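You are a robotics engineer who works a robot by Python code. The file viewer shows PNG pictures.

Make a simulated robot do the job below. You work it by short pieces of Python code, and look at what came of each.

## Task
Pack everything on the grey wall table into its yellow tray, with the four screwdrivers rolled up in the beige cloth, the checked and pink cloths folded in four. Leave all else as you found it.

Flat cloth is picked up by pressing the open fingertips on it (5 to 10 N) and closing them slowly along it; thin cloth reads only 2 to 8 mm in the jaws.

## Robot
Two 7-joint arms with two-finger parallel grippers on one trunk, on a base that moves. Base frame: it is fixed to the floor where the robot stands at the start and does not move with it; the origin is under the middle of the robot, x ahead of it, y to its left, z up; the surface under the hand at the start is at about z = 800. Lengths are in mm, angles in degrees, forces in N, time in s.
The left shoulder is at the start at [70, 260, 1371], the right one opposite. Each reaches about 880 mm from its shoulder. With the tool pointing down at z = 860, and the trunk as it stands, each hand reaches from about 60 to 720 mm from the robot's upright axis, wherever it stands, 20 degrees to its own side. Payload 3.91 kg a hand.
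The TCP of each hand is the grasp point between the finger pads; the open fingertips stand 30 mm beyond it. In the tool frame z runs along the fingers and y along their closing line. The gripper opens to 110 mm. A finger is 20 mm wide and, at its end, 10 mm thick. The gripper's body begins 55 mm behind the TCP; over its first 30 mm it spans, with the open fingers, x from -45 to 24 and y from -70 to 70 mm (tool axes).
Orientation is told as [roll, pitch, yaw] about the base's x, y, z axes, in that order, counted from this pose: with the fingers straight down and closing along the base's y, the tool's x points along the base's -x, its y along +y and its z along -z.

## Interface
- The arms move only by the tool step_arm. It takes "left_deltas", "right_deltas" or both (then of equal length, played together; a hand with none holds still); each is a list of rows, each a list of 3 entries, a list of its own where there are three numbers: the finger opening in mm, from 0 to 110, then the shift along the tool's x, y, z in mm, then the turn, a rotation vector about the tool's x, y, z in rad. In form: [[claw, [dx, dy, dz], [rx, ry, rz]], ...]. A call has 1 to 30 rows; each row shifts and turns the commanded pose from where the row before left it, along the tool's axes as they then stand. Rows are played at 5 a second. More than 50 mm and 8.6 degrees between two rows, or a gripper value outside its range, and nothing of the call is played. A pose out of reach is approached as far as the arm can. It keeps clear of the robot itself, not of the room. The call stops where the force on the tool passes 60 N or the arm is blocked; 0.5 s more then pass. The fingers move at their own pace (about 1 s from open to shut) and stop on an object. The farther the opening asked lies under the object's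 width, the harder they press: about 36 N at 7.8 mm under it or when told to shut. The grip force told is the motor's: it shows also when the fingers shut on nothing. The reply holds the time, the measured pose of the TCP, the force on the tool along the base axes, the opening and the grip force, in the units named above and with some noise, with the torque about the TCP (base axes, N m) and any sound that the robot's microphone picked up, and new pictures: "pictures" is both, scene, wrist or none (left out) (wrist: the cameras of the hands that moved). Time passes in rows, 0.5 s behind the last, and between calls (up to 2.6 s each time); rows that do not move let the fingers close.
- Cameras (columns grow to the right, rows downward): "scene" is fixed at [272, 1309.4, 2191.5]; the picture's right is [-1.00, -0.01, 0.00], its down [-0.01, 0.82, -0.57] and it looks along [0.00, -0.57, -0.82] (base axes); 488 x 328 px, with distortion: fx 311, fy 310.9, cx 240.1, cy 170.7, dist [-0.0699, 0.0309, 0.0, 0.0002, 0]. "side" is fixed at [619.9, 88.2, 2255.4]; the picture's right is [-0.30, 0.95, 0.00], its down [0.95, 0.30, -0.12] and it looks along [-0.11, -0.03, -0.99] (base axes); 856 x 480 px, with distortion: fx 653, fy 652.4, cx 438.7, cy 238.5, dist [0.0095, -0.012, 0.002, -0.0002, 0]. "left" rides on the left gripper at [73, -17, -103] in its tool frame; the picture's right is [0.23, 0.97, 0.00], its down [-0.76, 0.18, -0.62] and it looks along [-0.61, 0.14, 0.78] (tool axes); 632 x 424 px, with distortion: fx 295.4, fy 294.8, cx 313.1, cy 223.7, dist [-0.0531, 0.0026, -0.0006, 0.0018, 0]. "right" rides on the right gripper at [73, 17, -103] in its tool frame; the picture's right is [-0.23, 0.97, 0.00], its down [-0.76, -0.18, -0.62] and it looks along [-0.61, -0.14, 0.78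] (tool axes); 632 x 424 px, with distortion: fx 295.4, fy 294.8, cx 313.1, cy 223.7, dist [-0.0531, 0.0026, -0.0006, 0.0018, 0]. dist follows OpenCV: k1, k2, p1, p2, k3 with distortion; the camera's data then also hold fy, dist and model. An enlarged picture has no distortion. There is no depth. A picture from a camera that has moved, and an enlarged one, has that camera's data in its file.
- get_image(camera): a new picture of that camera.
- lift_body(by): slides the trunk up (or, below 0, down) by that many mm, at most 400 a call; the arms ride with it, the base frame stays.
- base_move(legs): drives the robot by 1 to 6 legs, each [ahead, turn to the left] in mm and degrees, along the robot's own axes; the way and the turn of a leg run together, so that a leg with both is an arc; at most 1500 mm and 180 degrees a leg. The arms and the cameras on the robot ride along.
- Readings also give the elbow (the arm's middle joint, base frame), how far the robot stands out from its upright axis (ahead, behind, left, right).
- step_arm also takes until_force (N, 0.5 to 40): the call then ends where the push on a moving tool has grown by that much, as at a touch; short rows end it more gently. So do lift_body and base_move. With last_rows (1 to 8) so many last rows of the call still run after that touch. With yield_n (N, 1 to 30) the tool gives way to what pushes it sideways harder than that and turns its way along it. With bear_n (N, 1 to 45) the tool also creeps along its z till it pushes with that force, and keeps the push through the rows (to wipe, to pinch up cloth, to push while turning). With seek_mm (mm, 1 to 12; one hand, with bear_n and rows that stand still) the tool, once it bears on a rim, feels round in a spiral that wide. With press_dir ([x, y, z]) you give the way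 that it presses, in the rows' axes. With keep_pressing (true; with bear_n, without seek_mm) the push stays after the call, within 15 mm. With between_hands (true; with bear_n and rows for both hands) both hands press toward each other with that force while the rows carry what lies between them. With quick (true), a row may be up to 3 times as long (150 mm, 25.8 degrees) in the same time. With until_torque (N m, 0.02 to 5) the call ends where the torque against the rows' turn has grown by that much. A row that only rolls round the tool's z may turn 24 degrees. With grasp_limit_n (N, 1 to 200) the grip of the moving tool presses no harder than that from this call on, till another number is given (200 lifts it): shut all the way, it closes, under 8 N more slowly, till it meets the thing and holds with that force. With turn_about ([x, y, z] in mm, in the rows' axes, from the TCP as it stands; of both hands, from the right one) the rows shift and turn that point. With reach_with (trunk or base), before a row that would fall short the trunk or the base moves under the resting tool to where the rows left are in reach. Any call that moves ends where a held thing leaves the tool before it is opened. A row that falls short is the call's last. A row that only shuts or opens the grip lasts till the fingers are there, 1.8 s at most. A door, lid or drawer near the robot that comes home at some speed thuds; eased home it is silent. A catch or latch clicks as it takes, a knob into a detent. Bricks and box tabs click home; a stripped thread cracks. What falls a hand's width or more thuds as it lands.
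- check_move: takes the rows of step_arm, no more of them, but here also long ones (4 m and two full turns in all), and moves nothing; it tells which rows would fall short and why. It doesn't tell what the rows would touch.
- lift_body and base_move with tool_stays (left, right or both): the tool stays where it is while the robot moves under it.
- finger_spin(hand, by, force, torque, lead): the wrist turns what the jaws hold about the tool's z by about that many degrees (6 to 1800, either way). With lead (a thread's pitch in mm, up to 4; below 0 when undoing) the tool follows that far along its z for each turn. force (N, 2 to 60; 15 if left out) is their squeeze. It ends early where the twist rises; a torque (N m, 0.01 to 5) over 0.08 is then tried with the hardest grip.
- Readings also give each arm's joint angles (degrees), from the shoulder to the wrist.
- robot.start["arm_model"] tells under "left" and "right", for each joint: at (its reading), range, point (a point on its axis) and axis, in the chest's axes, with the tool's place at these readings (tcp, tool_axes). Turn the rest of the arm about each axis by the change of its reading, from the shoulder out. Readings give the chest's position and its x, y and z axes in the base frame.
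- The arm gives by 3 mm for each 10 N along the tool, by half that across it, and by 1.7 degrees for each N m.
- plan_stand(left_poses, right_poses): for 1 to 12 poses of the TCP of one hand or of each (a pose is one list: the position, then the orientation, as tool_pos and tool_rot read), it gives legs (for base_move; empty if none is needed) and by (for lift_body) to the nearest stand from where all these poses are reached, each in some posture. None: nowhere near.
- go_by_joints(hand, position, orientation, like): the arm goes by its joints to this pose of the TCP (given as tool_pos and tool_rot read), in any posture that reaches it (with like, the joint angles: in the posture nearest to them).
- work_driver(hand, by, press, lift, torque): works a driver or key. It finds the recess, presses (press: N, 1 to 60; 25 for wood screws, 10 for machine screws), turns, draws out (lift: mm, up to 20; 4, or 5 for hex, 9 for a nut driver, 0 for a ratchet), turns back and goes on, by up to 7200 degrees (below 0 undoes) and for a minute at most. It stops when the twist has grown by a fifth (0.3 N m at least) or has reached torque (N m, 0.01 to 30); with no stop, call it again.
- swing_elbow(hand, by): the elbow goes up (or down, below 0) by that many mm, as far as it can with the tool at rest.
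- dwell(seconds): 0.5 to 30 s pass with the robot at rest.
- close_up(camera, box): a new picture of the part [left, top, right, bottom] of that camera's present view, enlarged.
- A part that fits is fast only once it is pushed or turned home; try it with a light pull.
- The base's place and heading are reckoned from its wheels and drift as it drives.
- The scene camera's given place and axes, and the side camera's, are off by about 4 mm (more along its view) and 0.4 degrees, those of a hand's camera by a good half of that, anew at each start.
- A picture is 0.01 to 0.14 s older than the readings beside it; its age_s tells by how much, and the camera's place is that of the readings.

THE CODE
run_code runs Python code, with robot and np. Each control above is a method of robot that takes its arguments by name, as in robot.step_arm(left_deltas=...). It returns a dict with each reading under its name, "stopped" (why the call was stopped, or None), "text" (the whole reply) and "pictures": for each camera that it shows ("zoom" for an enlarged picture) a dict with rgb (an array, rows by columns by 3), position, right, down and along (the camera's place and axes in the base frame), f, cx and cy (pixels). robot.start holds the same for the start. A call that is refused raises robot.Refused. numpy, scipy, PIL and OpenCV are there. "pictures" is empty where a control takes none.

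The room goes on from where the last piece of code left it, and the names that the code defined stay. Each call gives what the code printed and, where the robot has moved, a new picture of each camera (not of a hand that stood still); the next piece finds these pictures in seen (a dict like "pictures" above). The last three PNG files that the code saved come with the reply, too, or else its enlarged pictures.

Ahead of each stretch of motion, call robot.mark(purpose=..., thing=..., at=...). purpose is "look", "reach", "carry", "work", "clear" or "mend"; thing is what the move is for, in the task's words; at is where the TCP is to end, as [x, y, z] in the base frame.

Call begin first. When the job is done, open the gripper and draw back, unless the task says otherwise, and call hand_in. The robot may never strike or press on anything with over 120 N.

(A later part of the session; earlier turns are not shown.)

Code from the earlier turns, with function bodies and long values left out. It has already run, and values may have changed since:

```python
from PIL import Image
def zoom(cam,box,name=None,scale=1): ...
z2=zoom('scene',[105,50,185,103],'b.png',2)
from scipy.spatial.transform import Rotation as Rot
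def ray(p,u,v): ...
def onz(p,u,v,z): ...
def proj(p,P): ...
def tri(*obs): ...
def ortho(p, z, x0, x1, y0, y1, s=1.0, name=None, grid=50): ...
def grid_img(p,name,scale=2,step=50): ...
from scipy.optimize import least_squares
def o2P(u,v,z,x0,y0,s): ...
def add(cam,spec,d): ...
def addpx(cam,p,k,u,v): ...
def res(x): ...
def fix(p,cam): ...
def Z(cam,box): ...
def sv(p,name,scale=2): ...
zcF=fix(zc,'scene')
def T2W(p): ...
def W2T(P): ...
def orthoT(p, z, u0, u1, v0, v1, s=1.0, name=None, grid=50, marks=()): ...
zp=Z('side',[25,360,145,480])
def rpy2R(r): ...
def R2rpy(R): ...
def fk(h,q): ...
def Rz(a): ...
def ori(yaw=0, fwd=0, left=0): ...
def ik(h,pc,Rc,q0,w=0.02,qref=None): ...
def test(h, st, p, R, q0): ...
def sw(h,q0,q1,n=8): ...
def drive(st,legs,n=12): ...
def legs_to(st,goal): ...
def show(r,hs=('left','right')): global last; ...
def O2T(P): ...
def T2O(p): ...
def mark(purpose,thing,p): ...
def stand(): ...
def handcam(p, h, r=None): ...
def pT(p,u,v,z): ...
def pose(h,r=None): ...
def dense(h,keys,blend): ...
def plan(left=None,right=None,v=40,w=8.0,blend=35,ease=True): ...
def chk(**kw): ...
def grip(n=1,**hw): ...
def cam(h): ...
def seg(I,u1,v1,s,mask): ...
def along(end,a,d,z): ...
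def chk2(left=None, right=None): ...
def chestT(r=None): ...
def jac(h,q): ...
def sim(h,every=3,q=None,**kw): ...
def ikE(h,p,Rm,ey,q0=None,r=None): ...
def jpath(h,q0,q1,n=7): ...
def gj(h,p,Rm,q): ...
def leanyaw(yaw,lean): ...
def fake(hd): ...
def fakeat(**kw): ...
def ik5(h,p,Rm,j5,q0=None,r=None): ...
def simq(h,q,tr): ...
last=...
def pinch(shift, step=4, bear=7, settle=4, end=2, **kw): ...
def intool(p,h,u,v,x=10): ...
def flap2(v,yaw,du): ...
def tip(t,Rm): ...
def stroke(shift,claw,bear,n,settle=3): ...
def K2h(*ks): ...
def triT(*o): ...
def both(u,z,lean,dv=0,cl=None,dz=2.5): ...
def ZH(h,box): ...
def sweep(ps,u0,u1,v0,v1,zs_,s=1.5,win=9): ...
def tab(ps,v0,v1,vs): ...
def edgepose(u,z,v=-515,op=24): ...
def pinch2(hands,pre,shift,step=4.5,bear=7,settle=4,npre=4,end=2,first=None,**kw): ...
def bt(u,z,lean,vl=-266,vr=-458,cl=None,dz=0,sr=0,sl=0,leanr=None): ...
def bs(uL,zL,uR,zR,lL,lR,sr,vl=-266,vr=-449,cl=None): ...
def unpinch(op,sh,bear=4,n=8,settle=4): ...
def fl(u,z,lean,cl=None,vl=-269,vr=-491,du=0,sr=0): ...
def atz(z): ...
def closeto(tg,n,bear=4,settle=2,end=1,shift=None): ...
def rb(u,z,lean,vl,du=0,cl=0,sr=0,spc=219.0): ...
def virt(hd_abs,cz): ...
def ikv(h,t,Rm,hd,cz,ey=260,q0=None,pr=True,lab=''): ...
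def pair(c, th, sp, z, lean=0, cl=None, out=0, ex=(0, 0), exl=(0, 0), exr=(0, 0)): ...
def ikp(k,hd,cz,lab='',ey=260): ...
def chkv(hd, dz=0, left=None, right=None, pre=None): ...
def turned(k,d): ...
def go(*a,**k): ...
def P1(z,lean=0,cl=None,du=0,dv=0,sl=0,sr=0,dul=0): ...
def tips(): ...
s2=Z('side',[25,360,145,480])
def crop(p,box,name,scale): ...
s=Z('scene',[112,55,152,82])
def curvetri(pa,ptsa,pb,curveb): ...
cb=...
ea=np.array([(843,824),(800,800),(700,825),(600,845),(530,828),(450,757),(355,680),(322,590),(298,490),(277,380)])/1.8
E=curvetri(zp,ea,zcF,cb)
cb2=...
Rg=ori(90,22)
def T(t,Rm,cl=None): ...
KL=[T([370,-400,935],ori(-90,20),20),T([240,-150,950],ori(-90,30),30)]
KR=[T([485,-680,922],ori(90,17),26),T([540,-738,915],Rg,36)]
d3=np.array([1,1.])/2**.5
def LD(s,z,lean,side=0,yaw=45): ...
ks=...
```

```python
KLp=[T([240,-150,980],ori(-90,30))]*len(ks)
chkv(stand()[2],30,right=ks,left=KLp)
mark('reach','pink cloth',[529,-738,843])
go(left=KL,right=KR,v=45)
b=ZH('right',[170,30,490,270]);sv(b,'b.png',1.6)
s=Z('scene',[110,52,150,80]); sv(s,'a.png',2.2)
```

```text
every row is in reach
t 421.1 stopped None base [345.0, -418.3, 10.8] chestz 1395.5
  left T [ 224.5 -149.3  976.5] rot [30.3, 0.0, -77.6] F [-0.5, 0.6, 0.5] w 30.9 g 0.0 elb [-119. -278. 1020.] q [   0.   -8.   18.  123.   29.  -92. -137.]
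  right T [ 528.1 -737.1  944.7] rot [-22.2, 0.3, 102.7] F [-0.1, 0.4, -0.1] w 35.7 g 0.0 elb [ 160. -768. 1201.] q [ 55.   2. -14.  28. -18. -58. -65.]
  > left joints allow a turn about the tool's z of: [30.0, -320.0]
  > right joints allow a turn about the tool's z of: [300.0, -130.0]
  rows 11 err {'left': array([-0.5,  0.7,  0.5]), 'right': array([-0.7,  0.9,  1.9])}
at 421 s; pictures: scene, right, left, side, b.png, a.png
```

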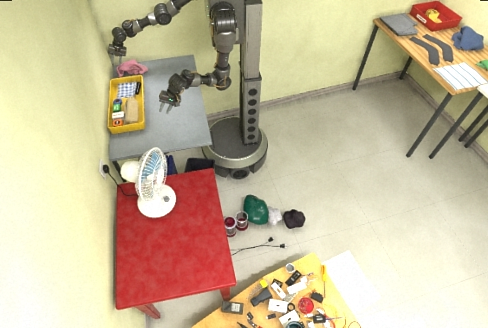

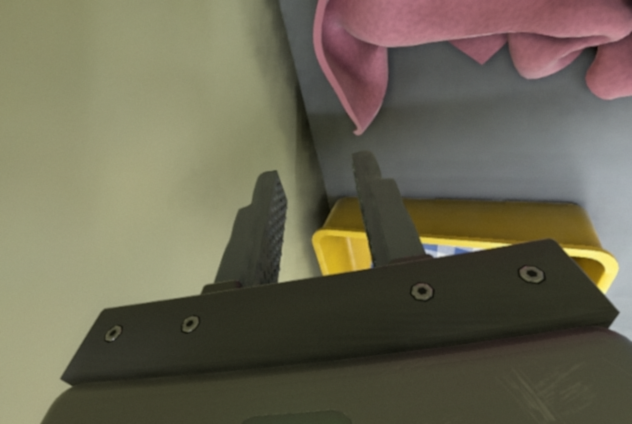

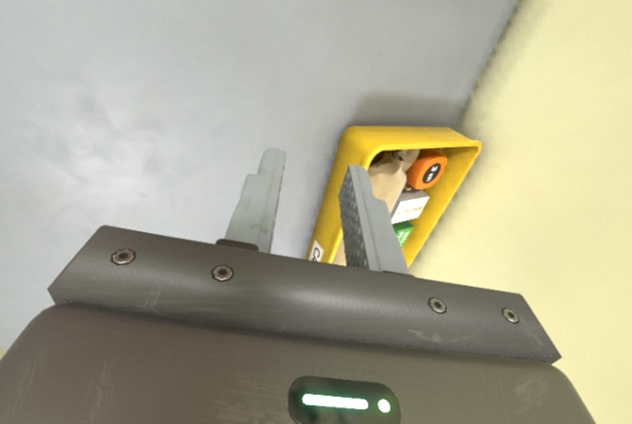

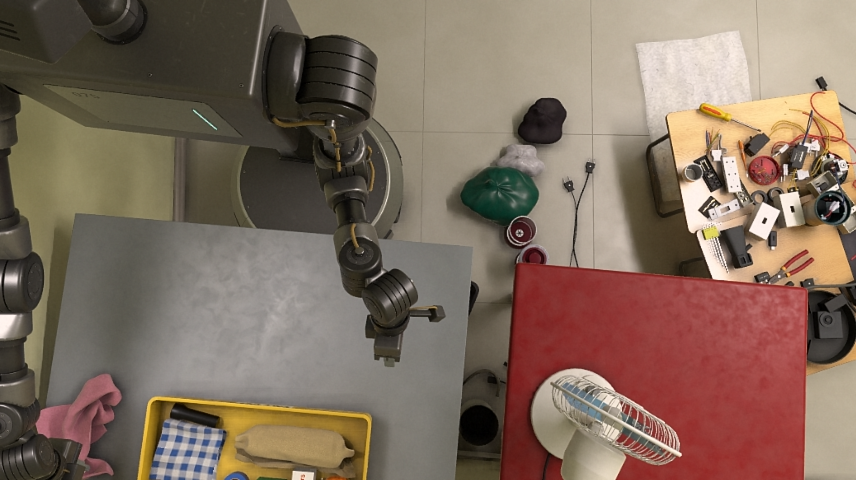

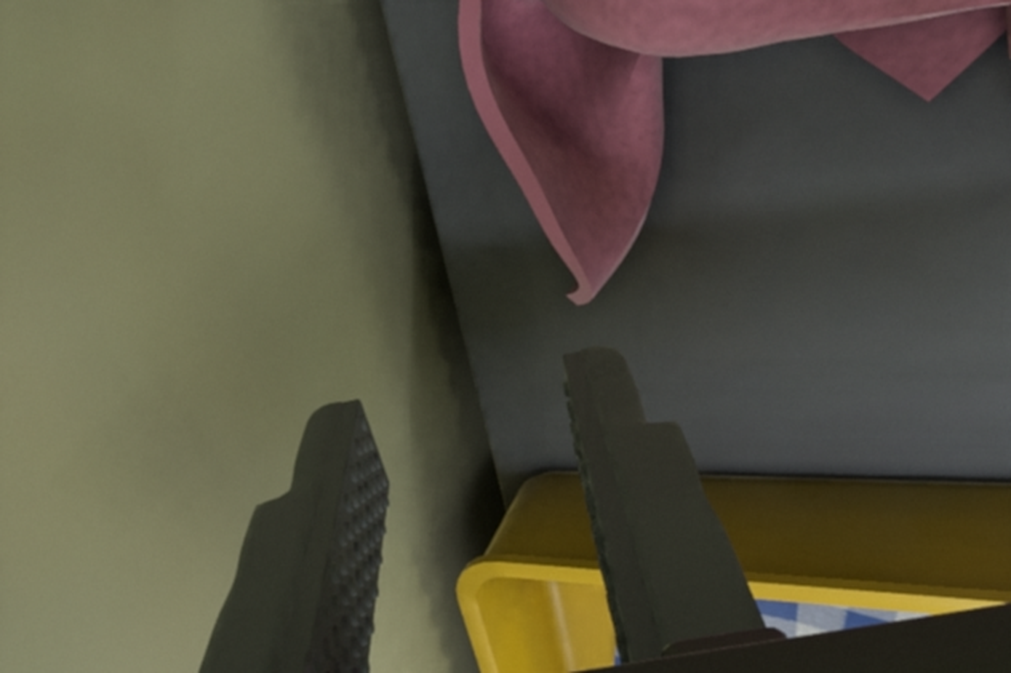

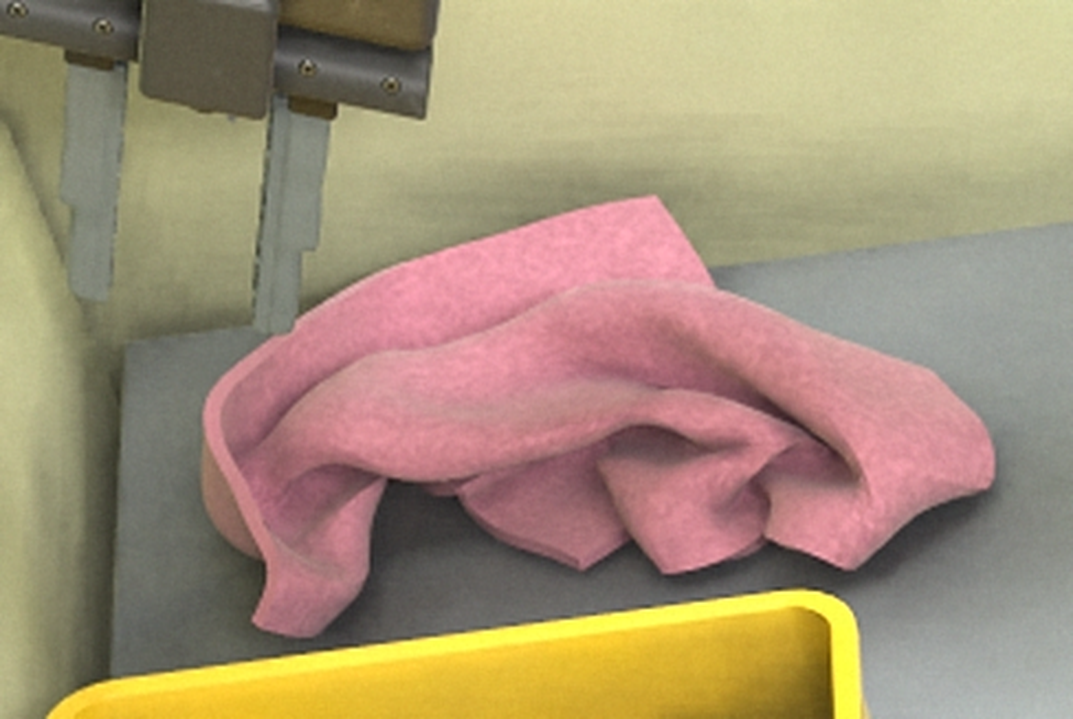

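```python
cbs=np.array([(252,622),(268,585),(265,555),(240,490),(212,430),(215,395),(250,355),(300,325)])/2.2
print('top edge');curvetri(b,np.array([(568,297),(582,300),(575,268),(540,205),(500,130),(475,70),(470,10)])/1.6,s,cbs)
cz=np.array([(843,824),(843,800),(815,755),(780,722),(720,708),(660,697)])/1.8
print('near outline');curvetri(b,np.array([(600,285),(625,252),(648,205),(662,140),(661,70)])/1.6,zp,cz)
print('foot',pT(s,310/2.2,637/2.2,802),pT(s,362/2.2,590/2.2,802),pT(s,362/2.2,590/2.2,812))
b2=ZH('right',[310,10,410,150]);sv(b2,'b.png',2)
s5=Z('scene',[115,68,129,80]); sv(s5,'a.png',1.6)
```

```text
top edge
[355. 186.] [ 540. -730.  845.] d 0.17
[364. 188.] [ 539. -724.  836.] d 0.06
[359. 168.] [ 544. -728.  823.] d 0.19
[338. 128.] [ 532. -762.  876.] d 0.2
[312.  81.] [ 550. -770.  844.] d 0.18
[297.  44.] [ 551. -784.  851.] d 1.93
[294.   6.] [ 552. -794.  844.] d 0.41
near outline
[375. 178.] [ 538. -723.  822.] d 0.29
[391. 158.] [ 531. -730.  820.] d 0.14
[405. 128.] [ 525. -741.  816.] d 0.16
[414.  88.] [ 519. -757.  820.] d 0.08
[413.  44.] [ 519. -771.  814.] d 0.06
foot [ 538.1 -736.   802. ] [ 523.7 -754.5  802. ] [ 520.5 -740.4  812. ]
at 421 s; pictures: b.png, a.png
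```

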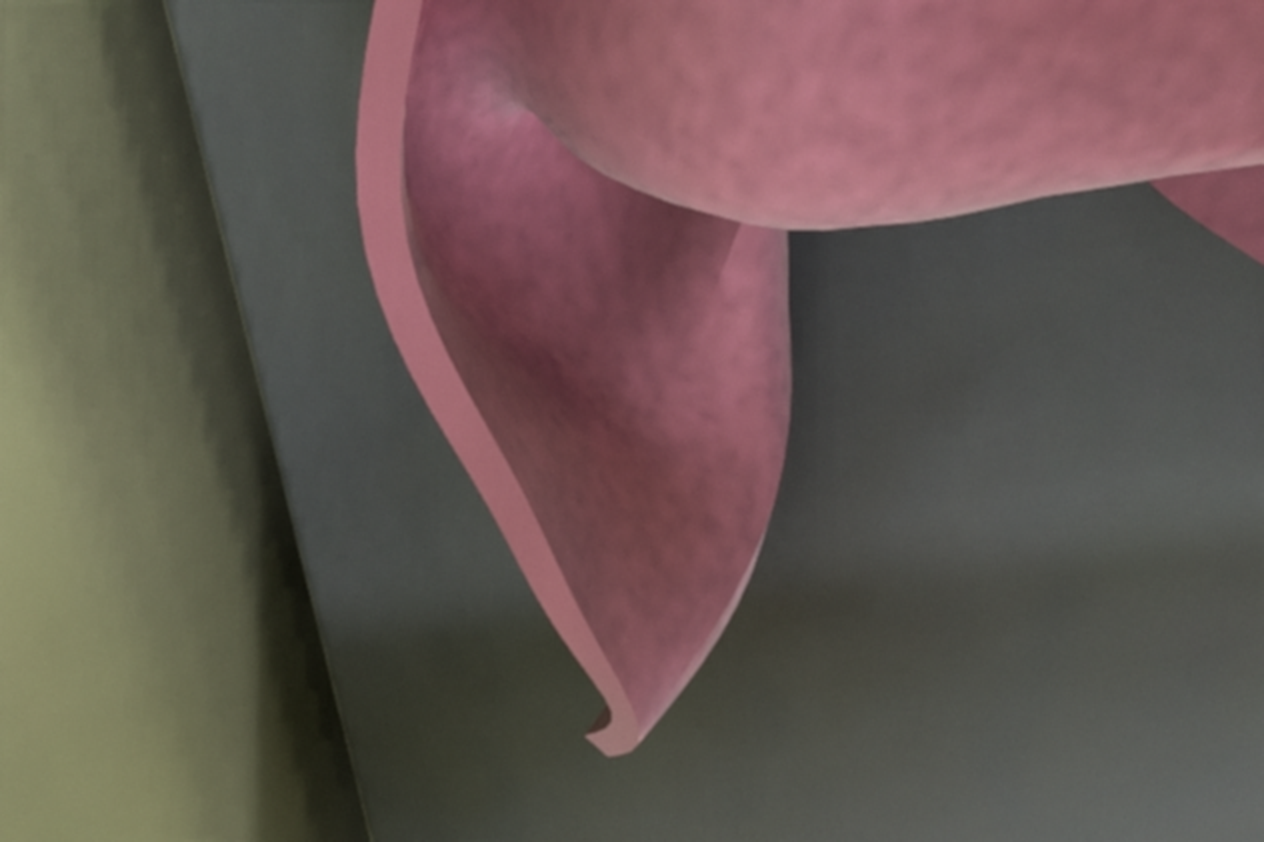

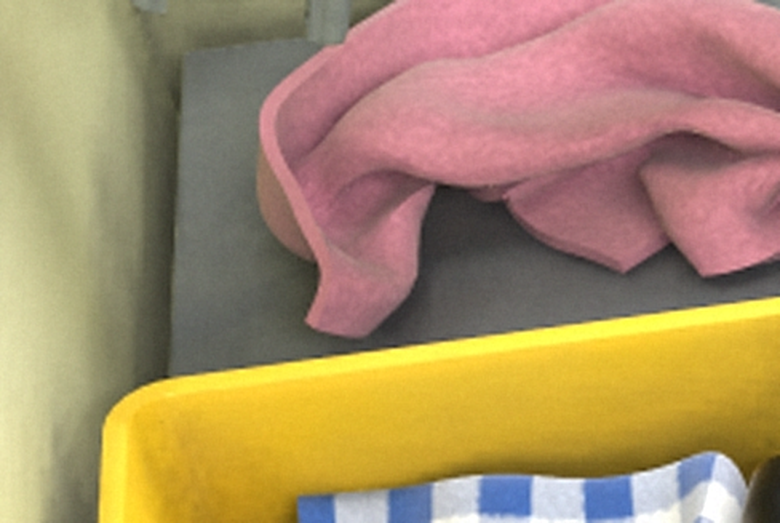

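```python
show(robot.lift_body(by=-84),('right',))
KR=[T([537,-737,824],Rg,44),T([537,-737,814.5],Rg,44),T([536,-737,812],Rg,22),T([535,-737,809],Rg,0)]
chk(right=KR,v=[5,5,1,1],blend=0)
go(right=KR,v=[5,5,1,1],blend=0,tail=[0,0,0])
b=ZH('right',[190,60,450,260]);sv(b,'b.png',1.6)
s=Z('scene',[110,52,150,80]); sv(s,'a.png',2.2)
```

```text
t 422.8 stopped None base [345.0, -418.3, 10.8] chestz 1311.2
  right T [ 527.6 -737.8  861.2] rot [-22.2, 0.2, 102.7] F [0.0, 0.2, -0.2] w 35.7 g 0.1 elb [ 160. -768. 1116.] q [ 54.   2. -14.  28. -18. -58. -66.]
rows 11
every row is in reach
t 432.4 stopped None base [345.0, -418.3, 10.8] chestz 1311.2
  right T [ 524.  -736.5  836.3] rot [-21.9, 0.1, 102.6] F [0.2, 0.1, 1.3] w 3.7 g 35.7 elb [ 167. -758. 1129.] q [ 57.   1. -14.  18. -15. -51. -69.]
  > right joints allow a turn about the tool's z of: [290.0, -110.0]
  rows 14 err {'right': array([ 0.2,  0.5, -0.5])}
at 432 s; pictures: scene, right, left, side, b.png, a.png
```

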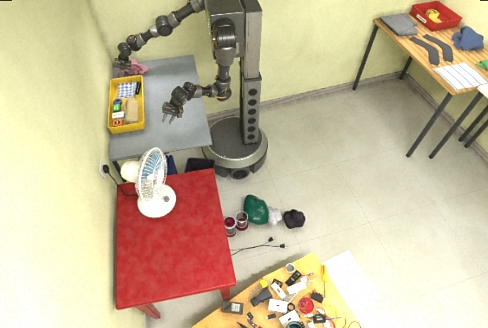

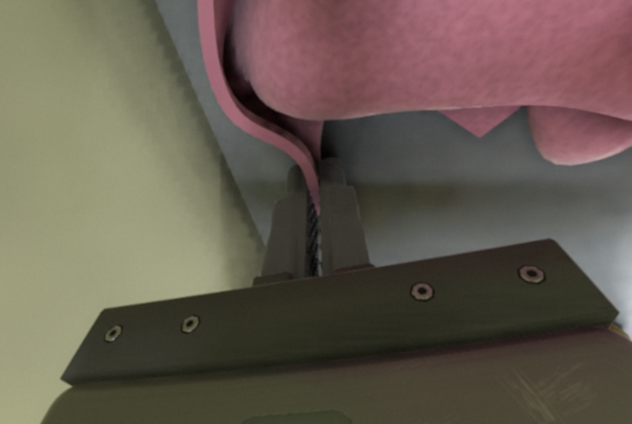

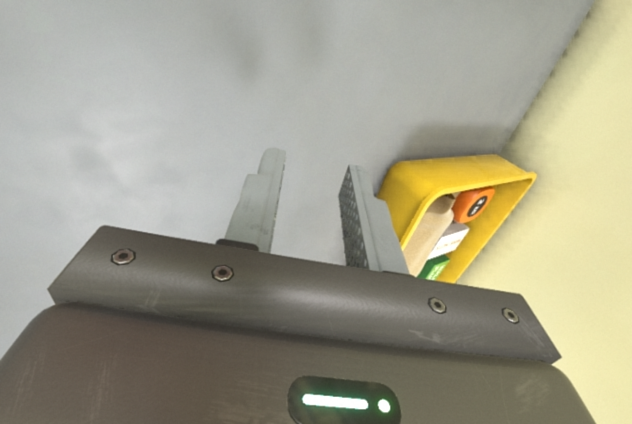

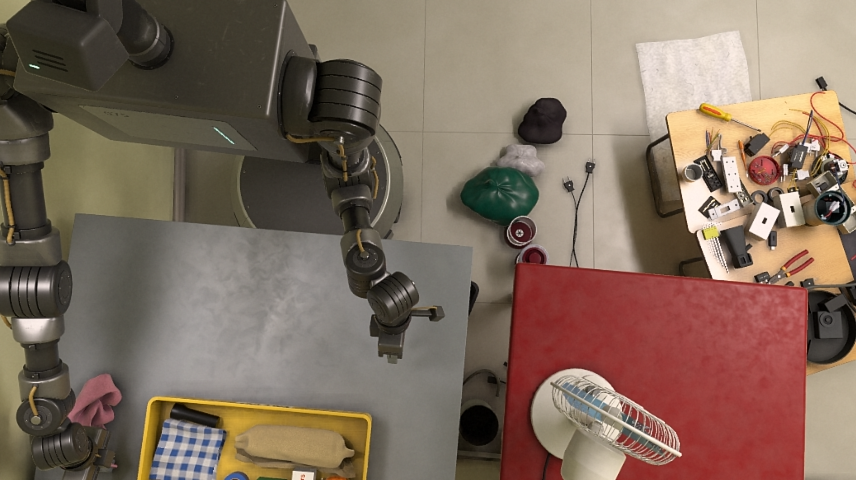

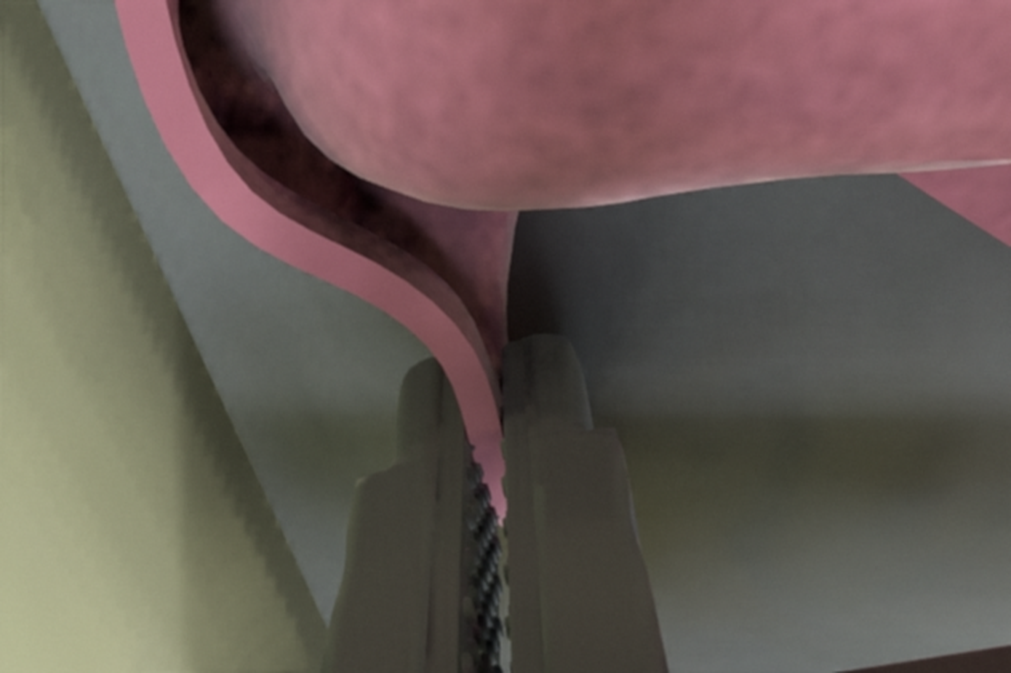

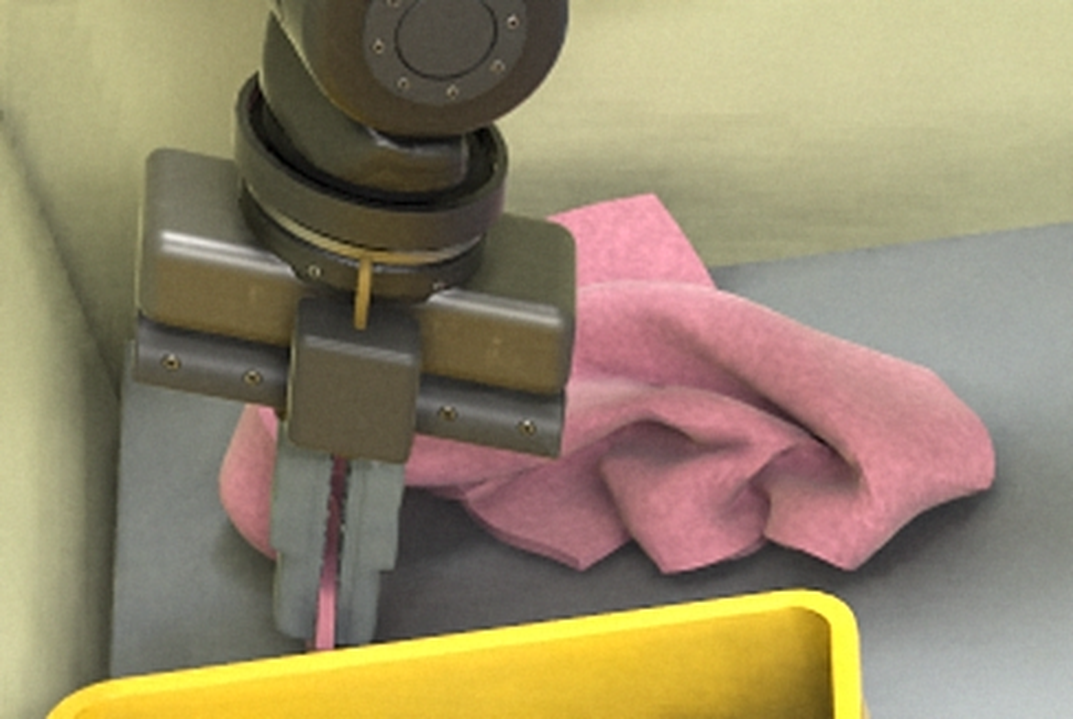

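```python
mark('work','pink cloth',[240,-590,1195])
show(robot.lift_body(by=114),('right',))
KR=[T([485,-755,1020],ori(90,40),0),T([370,-745,1140],Rz(8)@ori(90,56),0),T([260,-580,1180],Rz(25)@ori(90,62),0)]
chk(right=KR,v=32)
go(right=KR,v=32,blend=60,tail=[0,0,0,0])
s=Z('scene',[105,15,215,110]); sv(s,'a.png',2.2)
s2=Z('side',[70,290,290,430]); sv(s2,'b.png',1.4)
l=cam('left')
```

```text
t 434.4 stopped None base [345.0, -418.3, 10.8] chestz 1424.8
  right T [ 524.1 -736.9  949.2] rot [-21.8, 0.1, 102.6] F [-0.3, 0.3, -0.2] w 3.7 g 35.9 elb [ 167. -759. 1241.] q [ 56.   1. -14.  18. -14. -51. -69.]
rows 16
every row is in reach
t 437.4 stopped stopped in row 13 (right hand): the arm was blocked; the commanded pose is now the measured one base [345.1, -418.3, 10.7] chestz 1424.4
  right T [ 306.9 -695.5 1167.2] rot [-58.4, -1.1, 116.4] F [-0.1, 0.0, -0.8] w 3.1 g 35.8 elb [  18. -904. 1129.] q [ 28.  24. -17. 130. -83. -66.  13.]
  > right joints allow a turn about the tool's z of: [160.0, -190.0]
  > the right forearm leant on something, up to 32 N
  > stops so far: 1
  > stopped in row 13 (right hand): the arm was blocked; the commanded pose is now the measured one
  rows 20 err {'right': array([  70.9, -104.3,  -26.9])}
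Traceback (most recent call last):
  File "code208", line 5, in <module>
    go(right=KR,v=32,blend=60,tail=[0,0,0,0])
    ~~^^^^^^^^^^^^^^^^^^^^^^^^^^^^^^^^^^^^^^^
  File "code179", line 3, in go
    r=_go(*a,**k)
  File "code15", line 58, in go
    if r['stopped'] and 'until_force' not in kw: raise RuntimeError('stopped: '+str(r['stopped']))
                                                 ^^^^^^^^^^^^^^^^^^^^^^^^^^^^^^^^^^^^^^^^^^^^^^^^^
RuntimeError: stopped: stopped in row 13 (right hand): the arm was blocked; the commanded pose is now the measured one
at 437 s; pictures: scene, right, left, side
```

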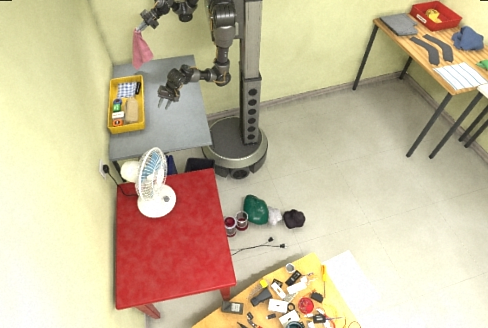

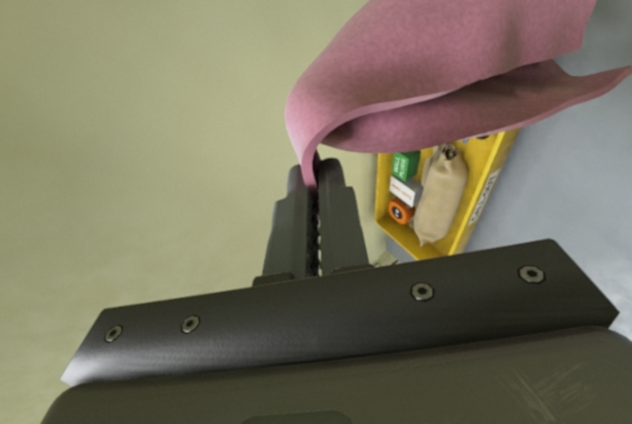

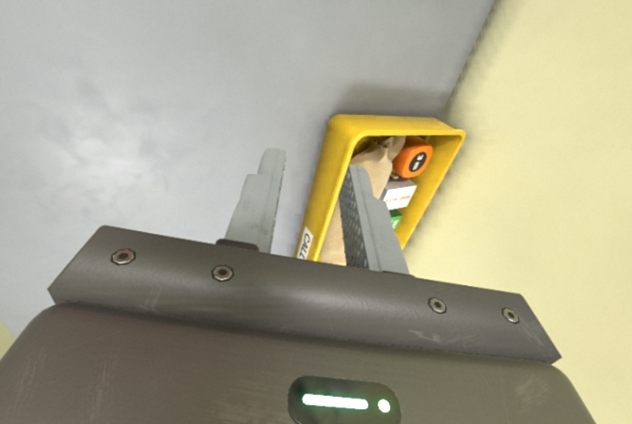

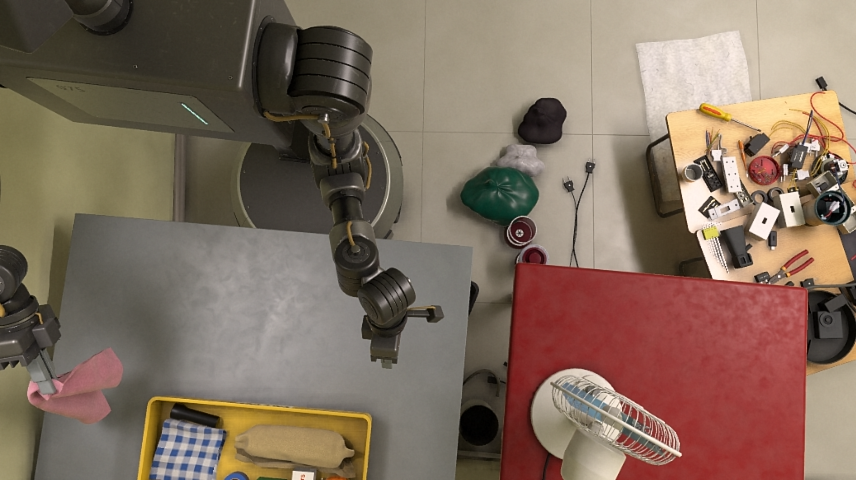

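```python
print(last['text'])
def manifold(h,p,Rm,q0,r=None,ys=range(-330,-480,-20)):
    o,B=chestT(r);pc=B.T@(np.array(p)-o);Rc=B.T@Rm;q=np.array(q0,float);res=[]
    for y in ys:
        def f(q):
            pp,Rr,pts,_=fk(h,q);return np.r_[pp-pc,Rot.from_matrix(Rr@Rc.T).as_rotvec()*200,(pts[3][1]-y)*0.5]
        s_=least_squares(f,q,max_nfev=60);q=s_.x;pts=fk(h,q)[2]
        print(y,q.round(),'e',np.linalg.norm(s_.fun).round(1),'elb',(B@pts[3]+o).round(),'wr',(B@pts[4]+o).round())
p,Rm=pose('right');q=last['right_joint angles']
manifold('right',p,Rm,q,ys=range(-420,-230,25))
s=Z('scene',[105,5,215,100]); sv(s,'a.png',2.2)
```

```text
t: 437.4
left_tool_pos: [712.1, 14.4, 1007.2]
left_tool_rot: [30.3, 0.1, -77.6]
left_force: [-0.3, 0.5, 0.5]
left_wrist_torque: [-0.06, 0.0, -0.04]
left_gripper_width: 30.9
left_grasp_force: 0.0
left_joint angles: [0.4, -8.4, 17.8, 123.3, 28.2, -92.4, -136.5]
left_elbow: [404.0, -184.0, 1049.0]
right_tool_pos: [911.3, -498.1, 1167.2]
right_tool_rot: [-58.4, -1.1, 116.4]
right_force: [-0.1, 0.0, -0.8]
right_wrist_torque: [0.09, 0.04, -0.07]
right_gripper_width: 3.1
right_grasp_force: 35.8
right_joint angles: [27.6, 24.1, -16.6, 129.5, -82.6, -66.3, 13.3]
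right_elbow: [675.0, -765.0, 1129.0]
right joints allow a turn about the tool's z of: [160.0, -190.0]
the right forearm leant on something, up to 32 N
trunk travel left (down, up): [-934.0, 6.0]
robot x, y, heading: [345.1, -418.3, 10.7]
stands out: [570.0, 280.0, 450.0, 480.0]
chest position: [346.3, -416.5, 1424.4]
chest axes: [[0.9818, 0.1898, -0.0008], [-0.1898, 0.9818, 0.0019], [0.0012, -0.0017, 1.0]]
stops so far: 1
stopped in row 13 (right hand): the arm was blocked; the commanded pose is now the measured one
-420 [ 28.  27. -20. 130. -79. -66.  13.] e 0.0 elb [  19. -919. 1136.] wr [ 149. -808. 1296.]
-395 [ 27.  22. -14. 129. -85. -66.  13.] e 0.0 elb [  17. -894. 1121.] wr [ 149. -808. 1295.]
-370 [ 26.  18.  -8. 129. -92. -67.  12.] e 0.0 elb [  17. -869. 1111.] wr [ 149. -808. 1294.]
-345 [ 25.  13.  -3. 129. -98. -67.  12.] e 0.0 elb [  18. -844. 1103.] wr [ 149. -808. 1294.]
-320 [  25.    9.    1.  129. -104.  -67.   12.] e 0.0 elb [  20. -819. 1098.] wr [ 149. -809. 1293.]
-295 [  25.    5.    6.  129. -110.  -68.   12.] e 0.0 elb [  23. -794. 1096.] wr [ 150. -809. 1293.]
-270 [  26.    1.   11.  129. -117.  -68.   12.] e 0.0 elb [  28. -769. 1097.] wr [ 150. -809. 1293.]
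-245 [  27.   -4.   15.  129. -123.  -68.   12.] e 0.0 elb [  34. -744. 1101.] wr [ 151. -808. 1293.]
at 440 s; pictures: a.png
```

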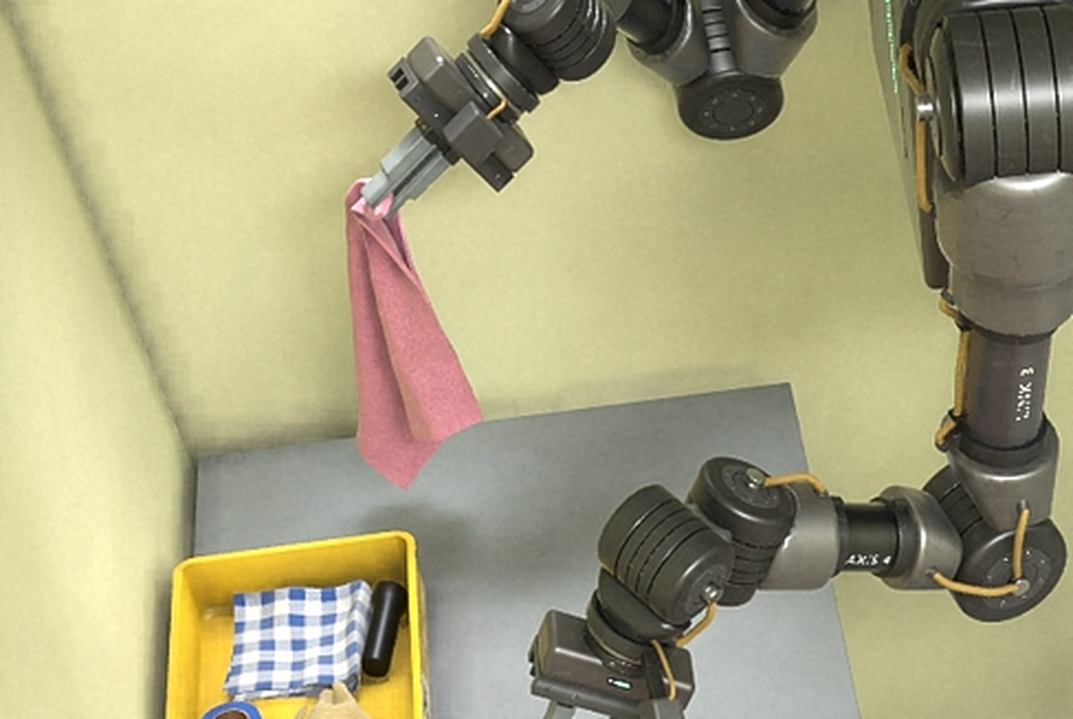

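```python
def wallgap(E): return E[1]-(-960+0.117*E[0])
def sim2(h,keys,q=None,mode='min',every=2,v=30,r=None):
    rows,tr=plan(**{h:keys},v=v,blend=50);o,B=chestT(r);q=np.array(last[h+'_joint angles'] if q is None else q,float)
    for i,(p,Rm) in enumerate(zip(*tr[h])):
        for it in range(6):
            pp,Rr,J=jac(h,q);e=np.r_[B.T@(p-o)-pp,Rot.from_matrix(B.T@Rm@Rr.T).as_rotvec()*200]
            q=q+np.degrees(J.T@np.linalg.solve(J@J.T+25*np.eye(6),e))
        if i%every==0 or i==len(tr[h][0])-1:
            pts=fk(h,q)[2];E=B@pts[3]+o;print(i,(p+30*Rm[:,2]).round(),q.round(),'elb',E.round(),'gap',round(wallgap(E)),'wr',(B@pts[4]+o).round())
    return q
print(tips()[1])
KR=[T([345,-640,1200],Rz(14)@ori(90,74),0),T([315,-560,1215],Rz(18)@ori(90,82),0),T([262,-480,1190],Rz(25)@ori(90,84),0)]
sim2('right',KR);chk(right=KR,v=30,blend=50)
```

```text
[ 331.67242777 -689.12484632 1151.48331975]
0 [ 332. -689. 1151.] [ 27.  24. -16. 129. -82. -66.  13.] elb [  18. -905. 1127.] gap 53 wr [ 149. -808. 1295.]
2 [ 340. -653. 1186.] [  9.  -3.  -1. 131. -33. -67. -66.] elb [ -76. -737. 1055.] gap 232 wr [  98. -743. 1211.]
4 [ 329. -597. 1208.] [  1. -19.  -4. 131. -16. -58. -98.] elb [-124. -627. 1068.] gap 348 wr [  68. -663. 1197.]
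6 [ 302. -542. 1208.] [  -7.  -26.   -9.  130.  -14.  -50. -107.] elb [-171. -585. 1084.] gap 395 wr [  37. -618. 1188.]
8 [ 269. -491. 1194.] [ -15.  -28.  -15.  129.  -16.  -43. -111.] elb [-214. -569. 1096.] gap 416 wr [   6. -587. 1174.]
9 [ 262. -480. 1190.] [ -16.  -28.  -16.  129.  -16.  -42. -112.] elb [-223. -567. 1098.] gap 419 wr [-1.000e+00 -5.810e+02  1.171e+03]
rows 9
every row is in reach
at 443 s; pictures: scene, side
```

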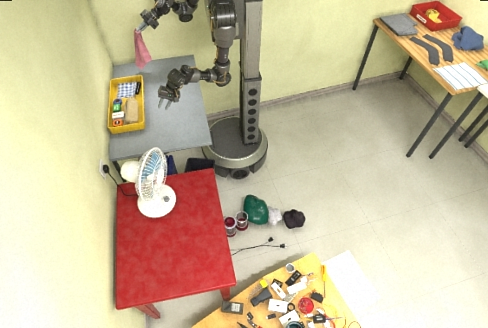

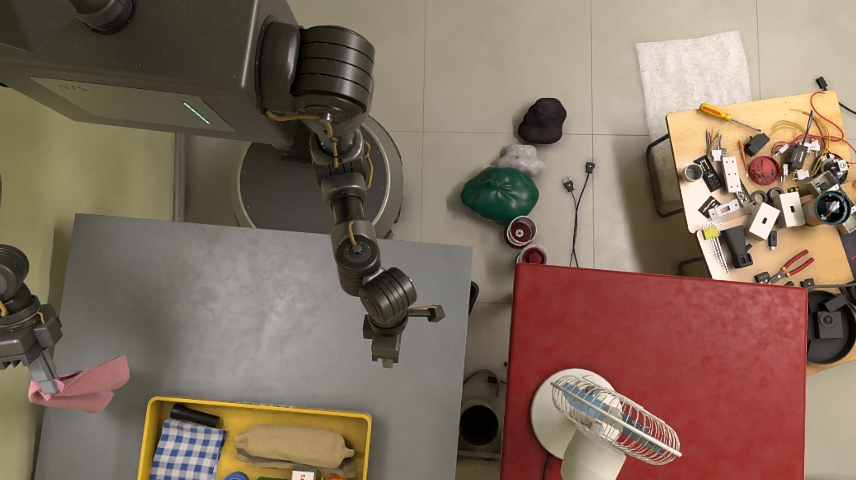

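```python
mark('mend','pink cloth',[262,-535,1205])
KR=[T([340,-660,1180],Rz(14)@ori(90,70),0)]
go(right=KR,v=10,w=3,quiet=True);print(O2T(last['right_elbow']).round(),np.round(last['right_joint angles']),[l for l in last['text'].split('\n') if 'leant' in l])
assert wallgap(O2T(last['right_elbow']))>70
KR=[T([325,-600,1205],Rz(16)@ori(90,78),0),T([290,-520,1205],Rz(22)@ori(90,80),0)]
go(right=KR,v=20,w=5,blend=40,tail=[0,0,0])
```

```text
rows 5 err {'right': array([-1.1,  2.6,  0.3])}
[ -83. -760. 1054.] [  8.   1.  -4. 130. -29. -66. -66.] []
t 447.3 stopped None base [345.0, -418.3, 10.8] chestz 1424.4
  right T [ 263.1 -530.3 1210.3] rot [-79.8, 0.0, 124.6] F [-0.4, 0.2, -0.6] w 3.1 g 35.9 elb [-135. -687. 1052.] q [   0.   -7.  -33.  131.   18.  -53. -109.]
  > right joints allow a turn about the tool's z of: [60.0, -60.0]
  > stops so far: 1
  rows 12 err {'right': array([0.5, 0.7, 0.1])}
at 447 s; pictures: scene, right, side
```

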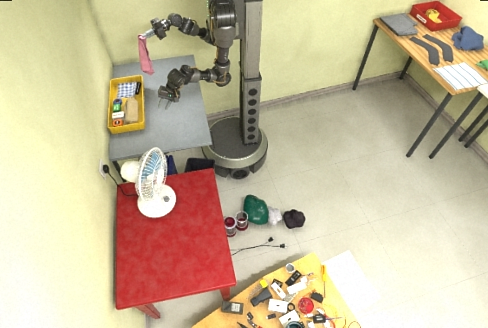

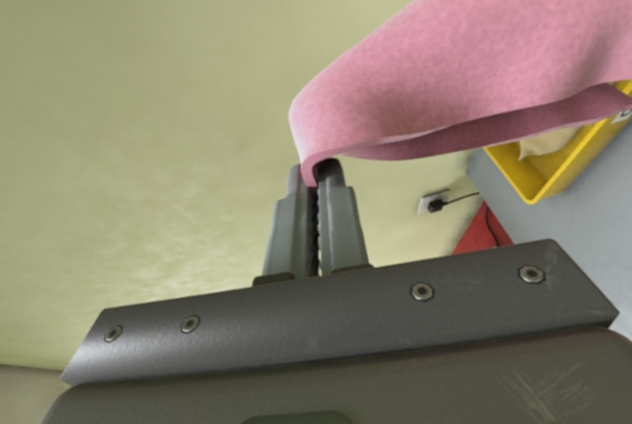

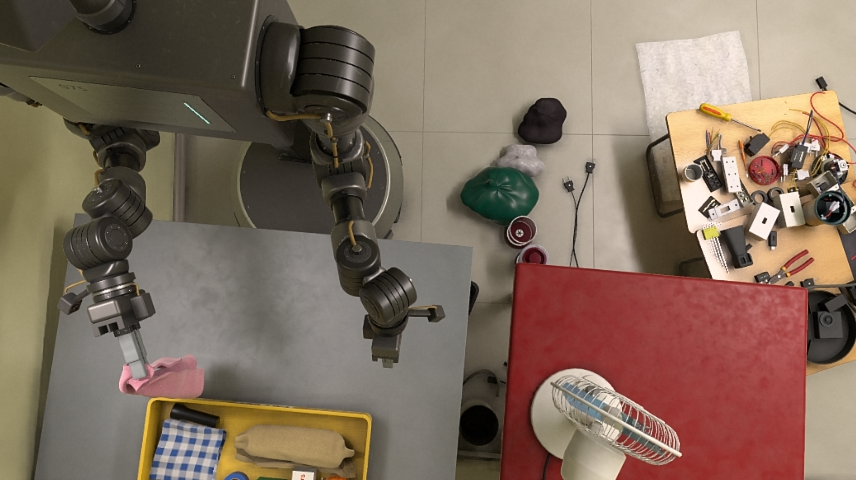

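```python
s=Z('scene',[130,28,170,80]); sv(s,'a.png',2.4)
s2=Z('side',[105,335,225,415]); sv(s2,'b.png',1.5)
l=cam('left'); r_=cam('right'); sv(r_,'c.png',1.5)
```

```text
at 451 s; pictures: a.png, b.png, c.png
```

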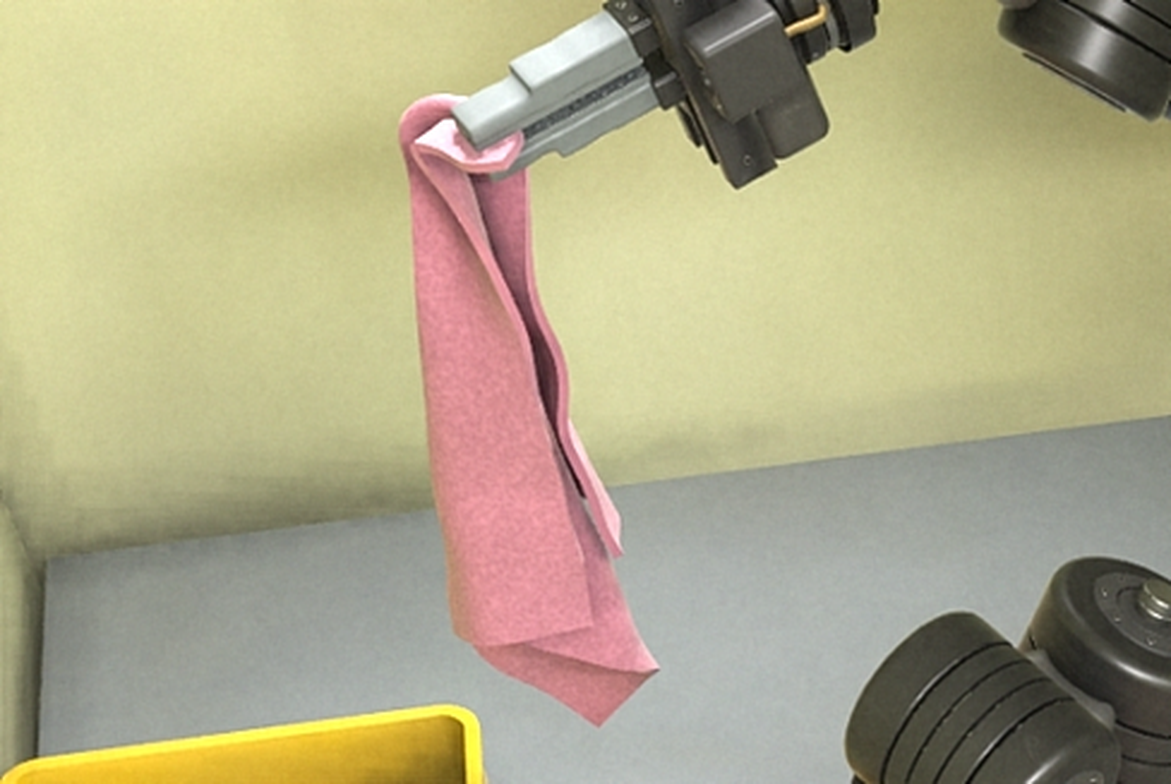

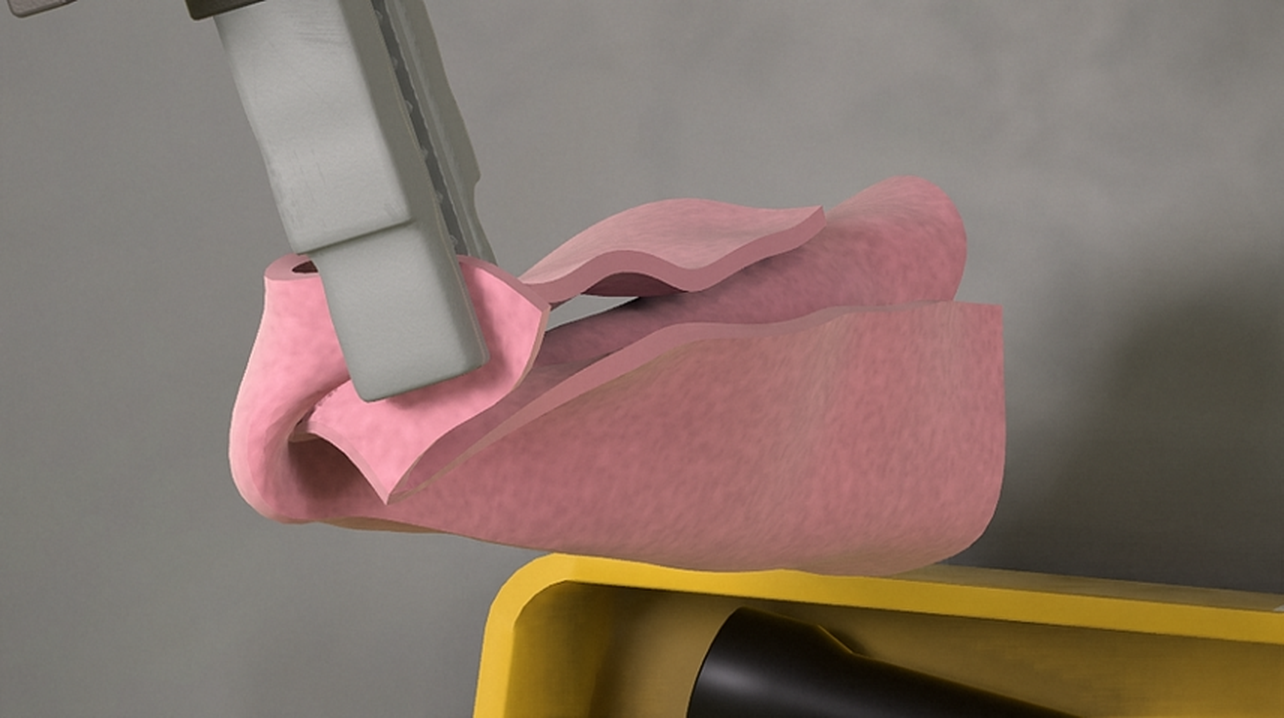

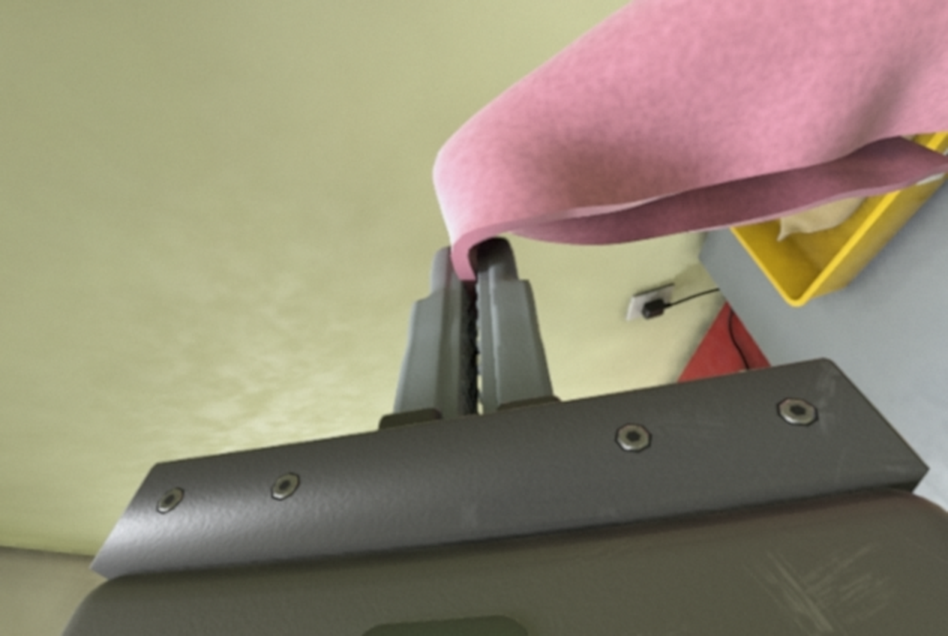

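```python
s_old,s2_old=s,s2
s=Z('scene',[130,28,170,80]); s2=Z('side',[105,335,225,415])
print('change',np.abs(s2['rgb'].astype(int)-s2_old['rgb']).mean())
s6=Z('scene',[140,58,162,79]); sv(s6,'a.png',2.2)
sv(s2,'b.png',1.5)
```

```text
change 1.9669710390936466
at 452 s; pictures: a.png, b.png
```

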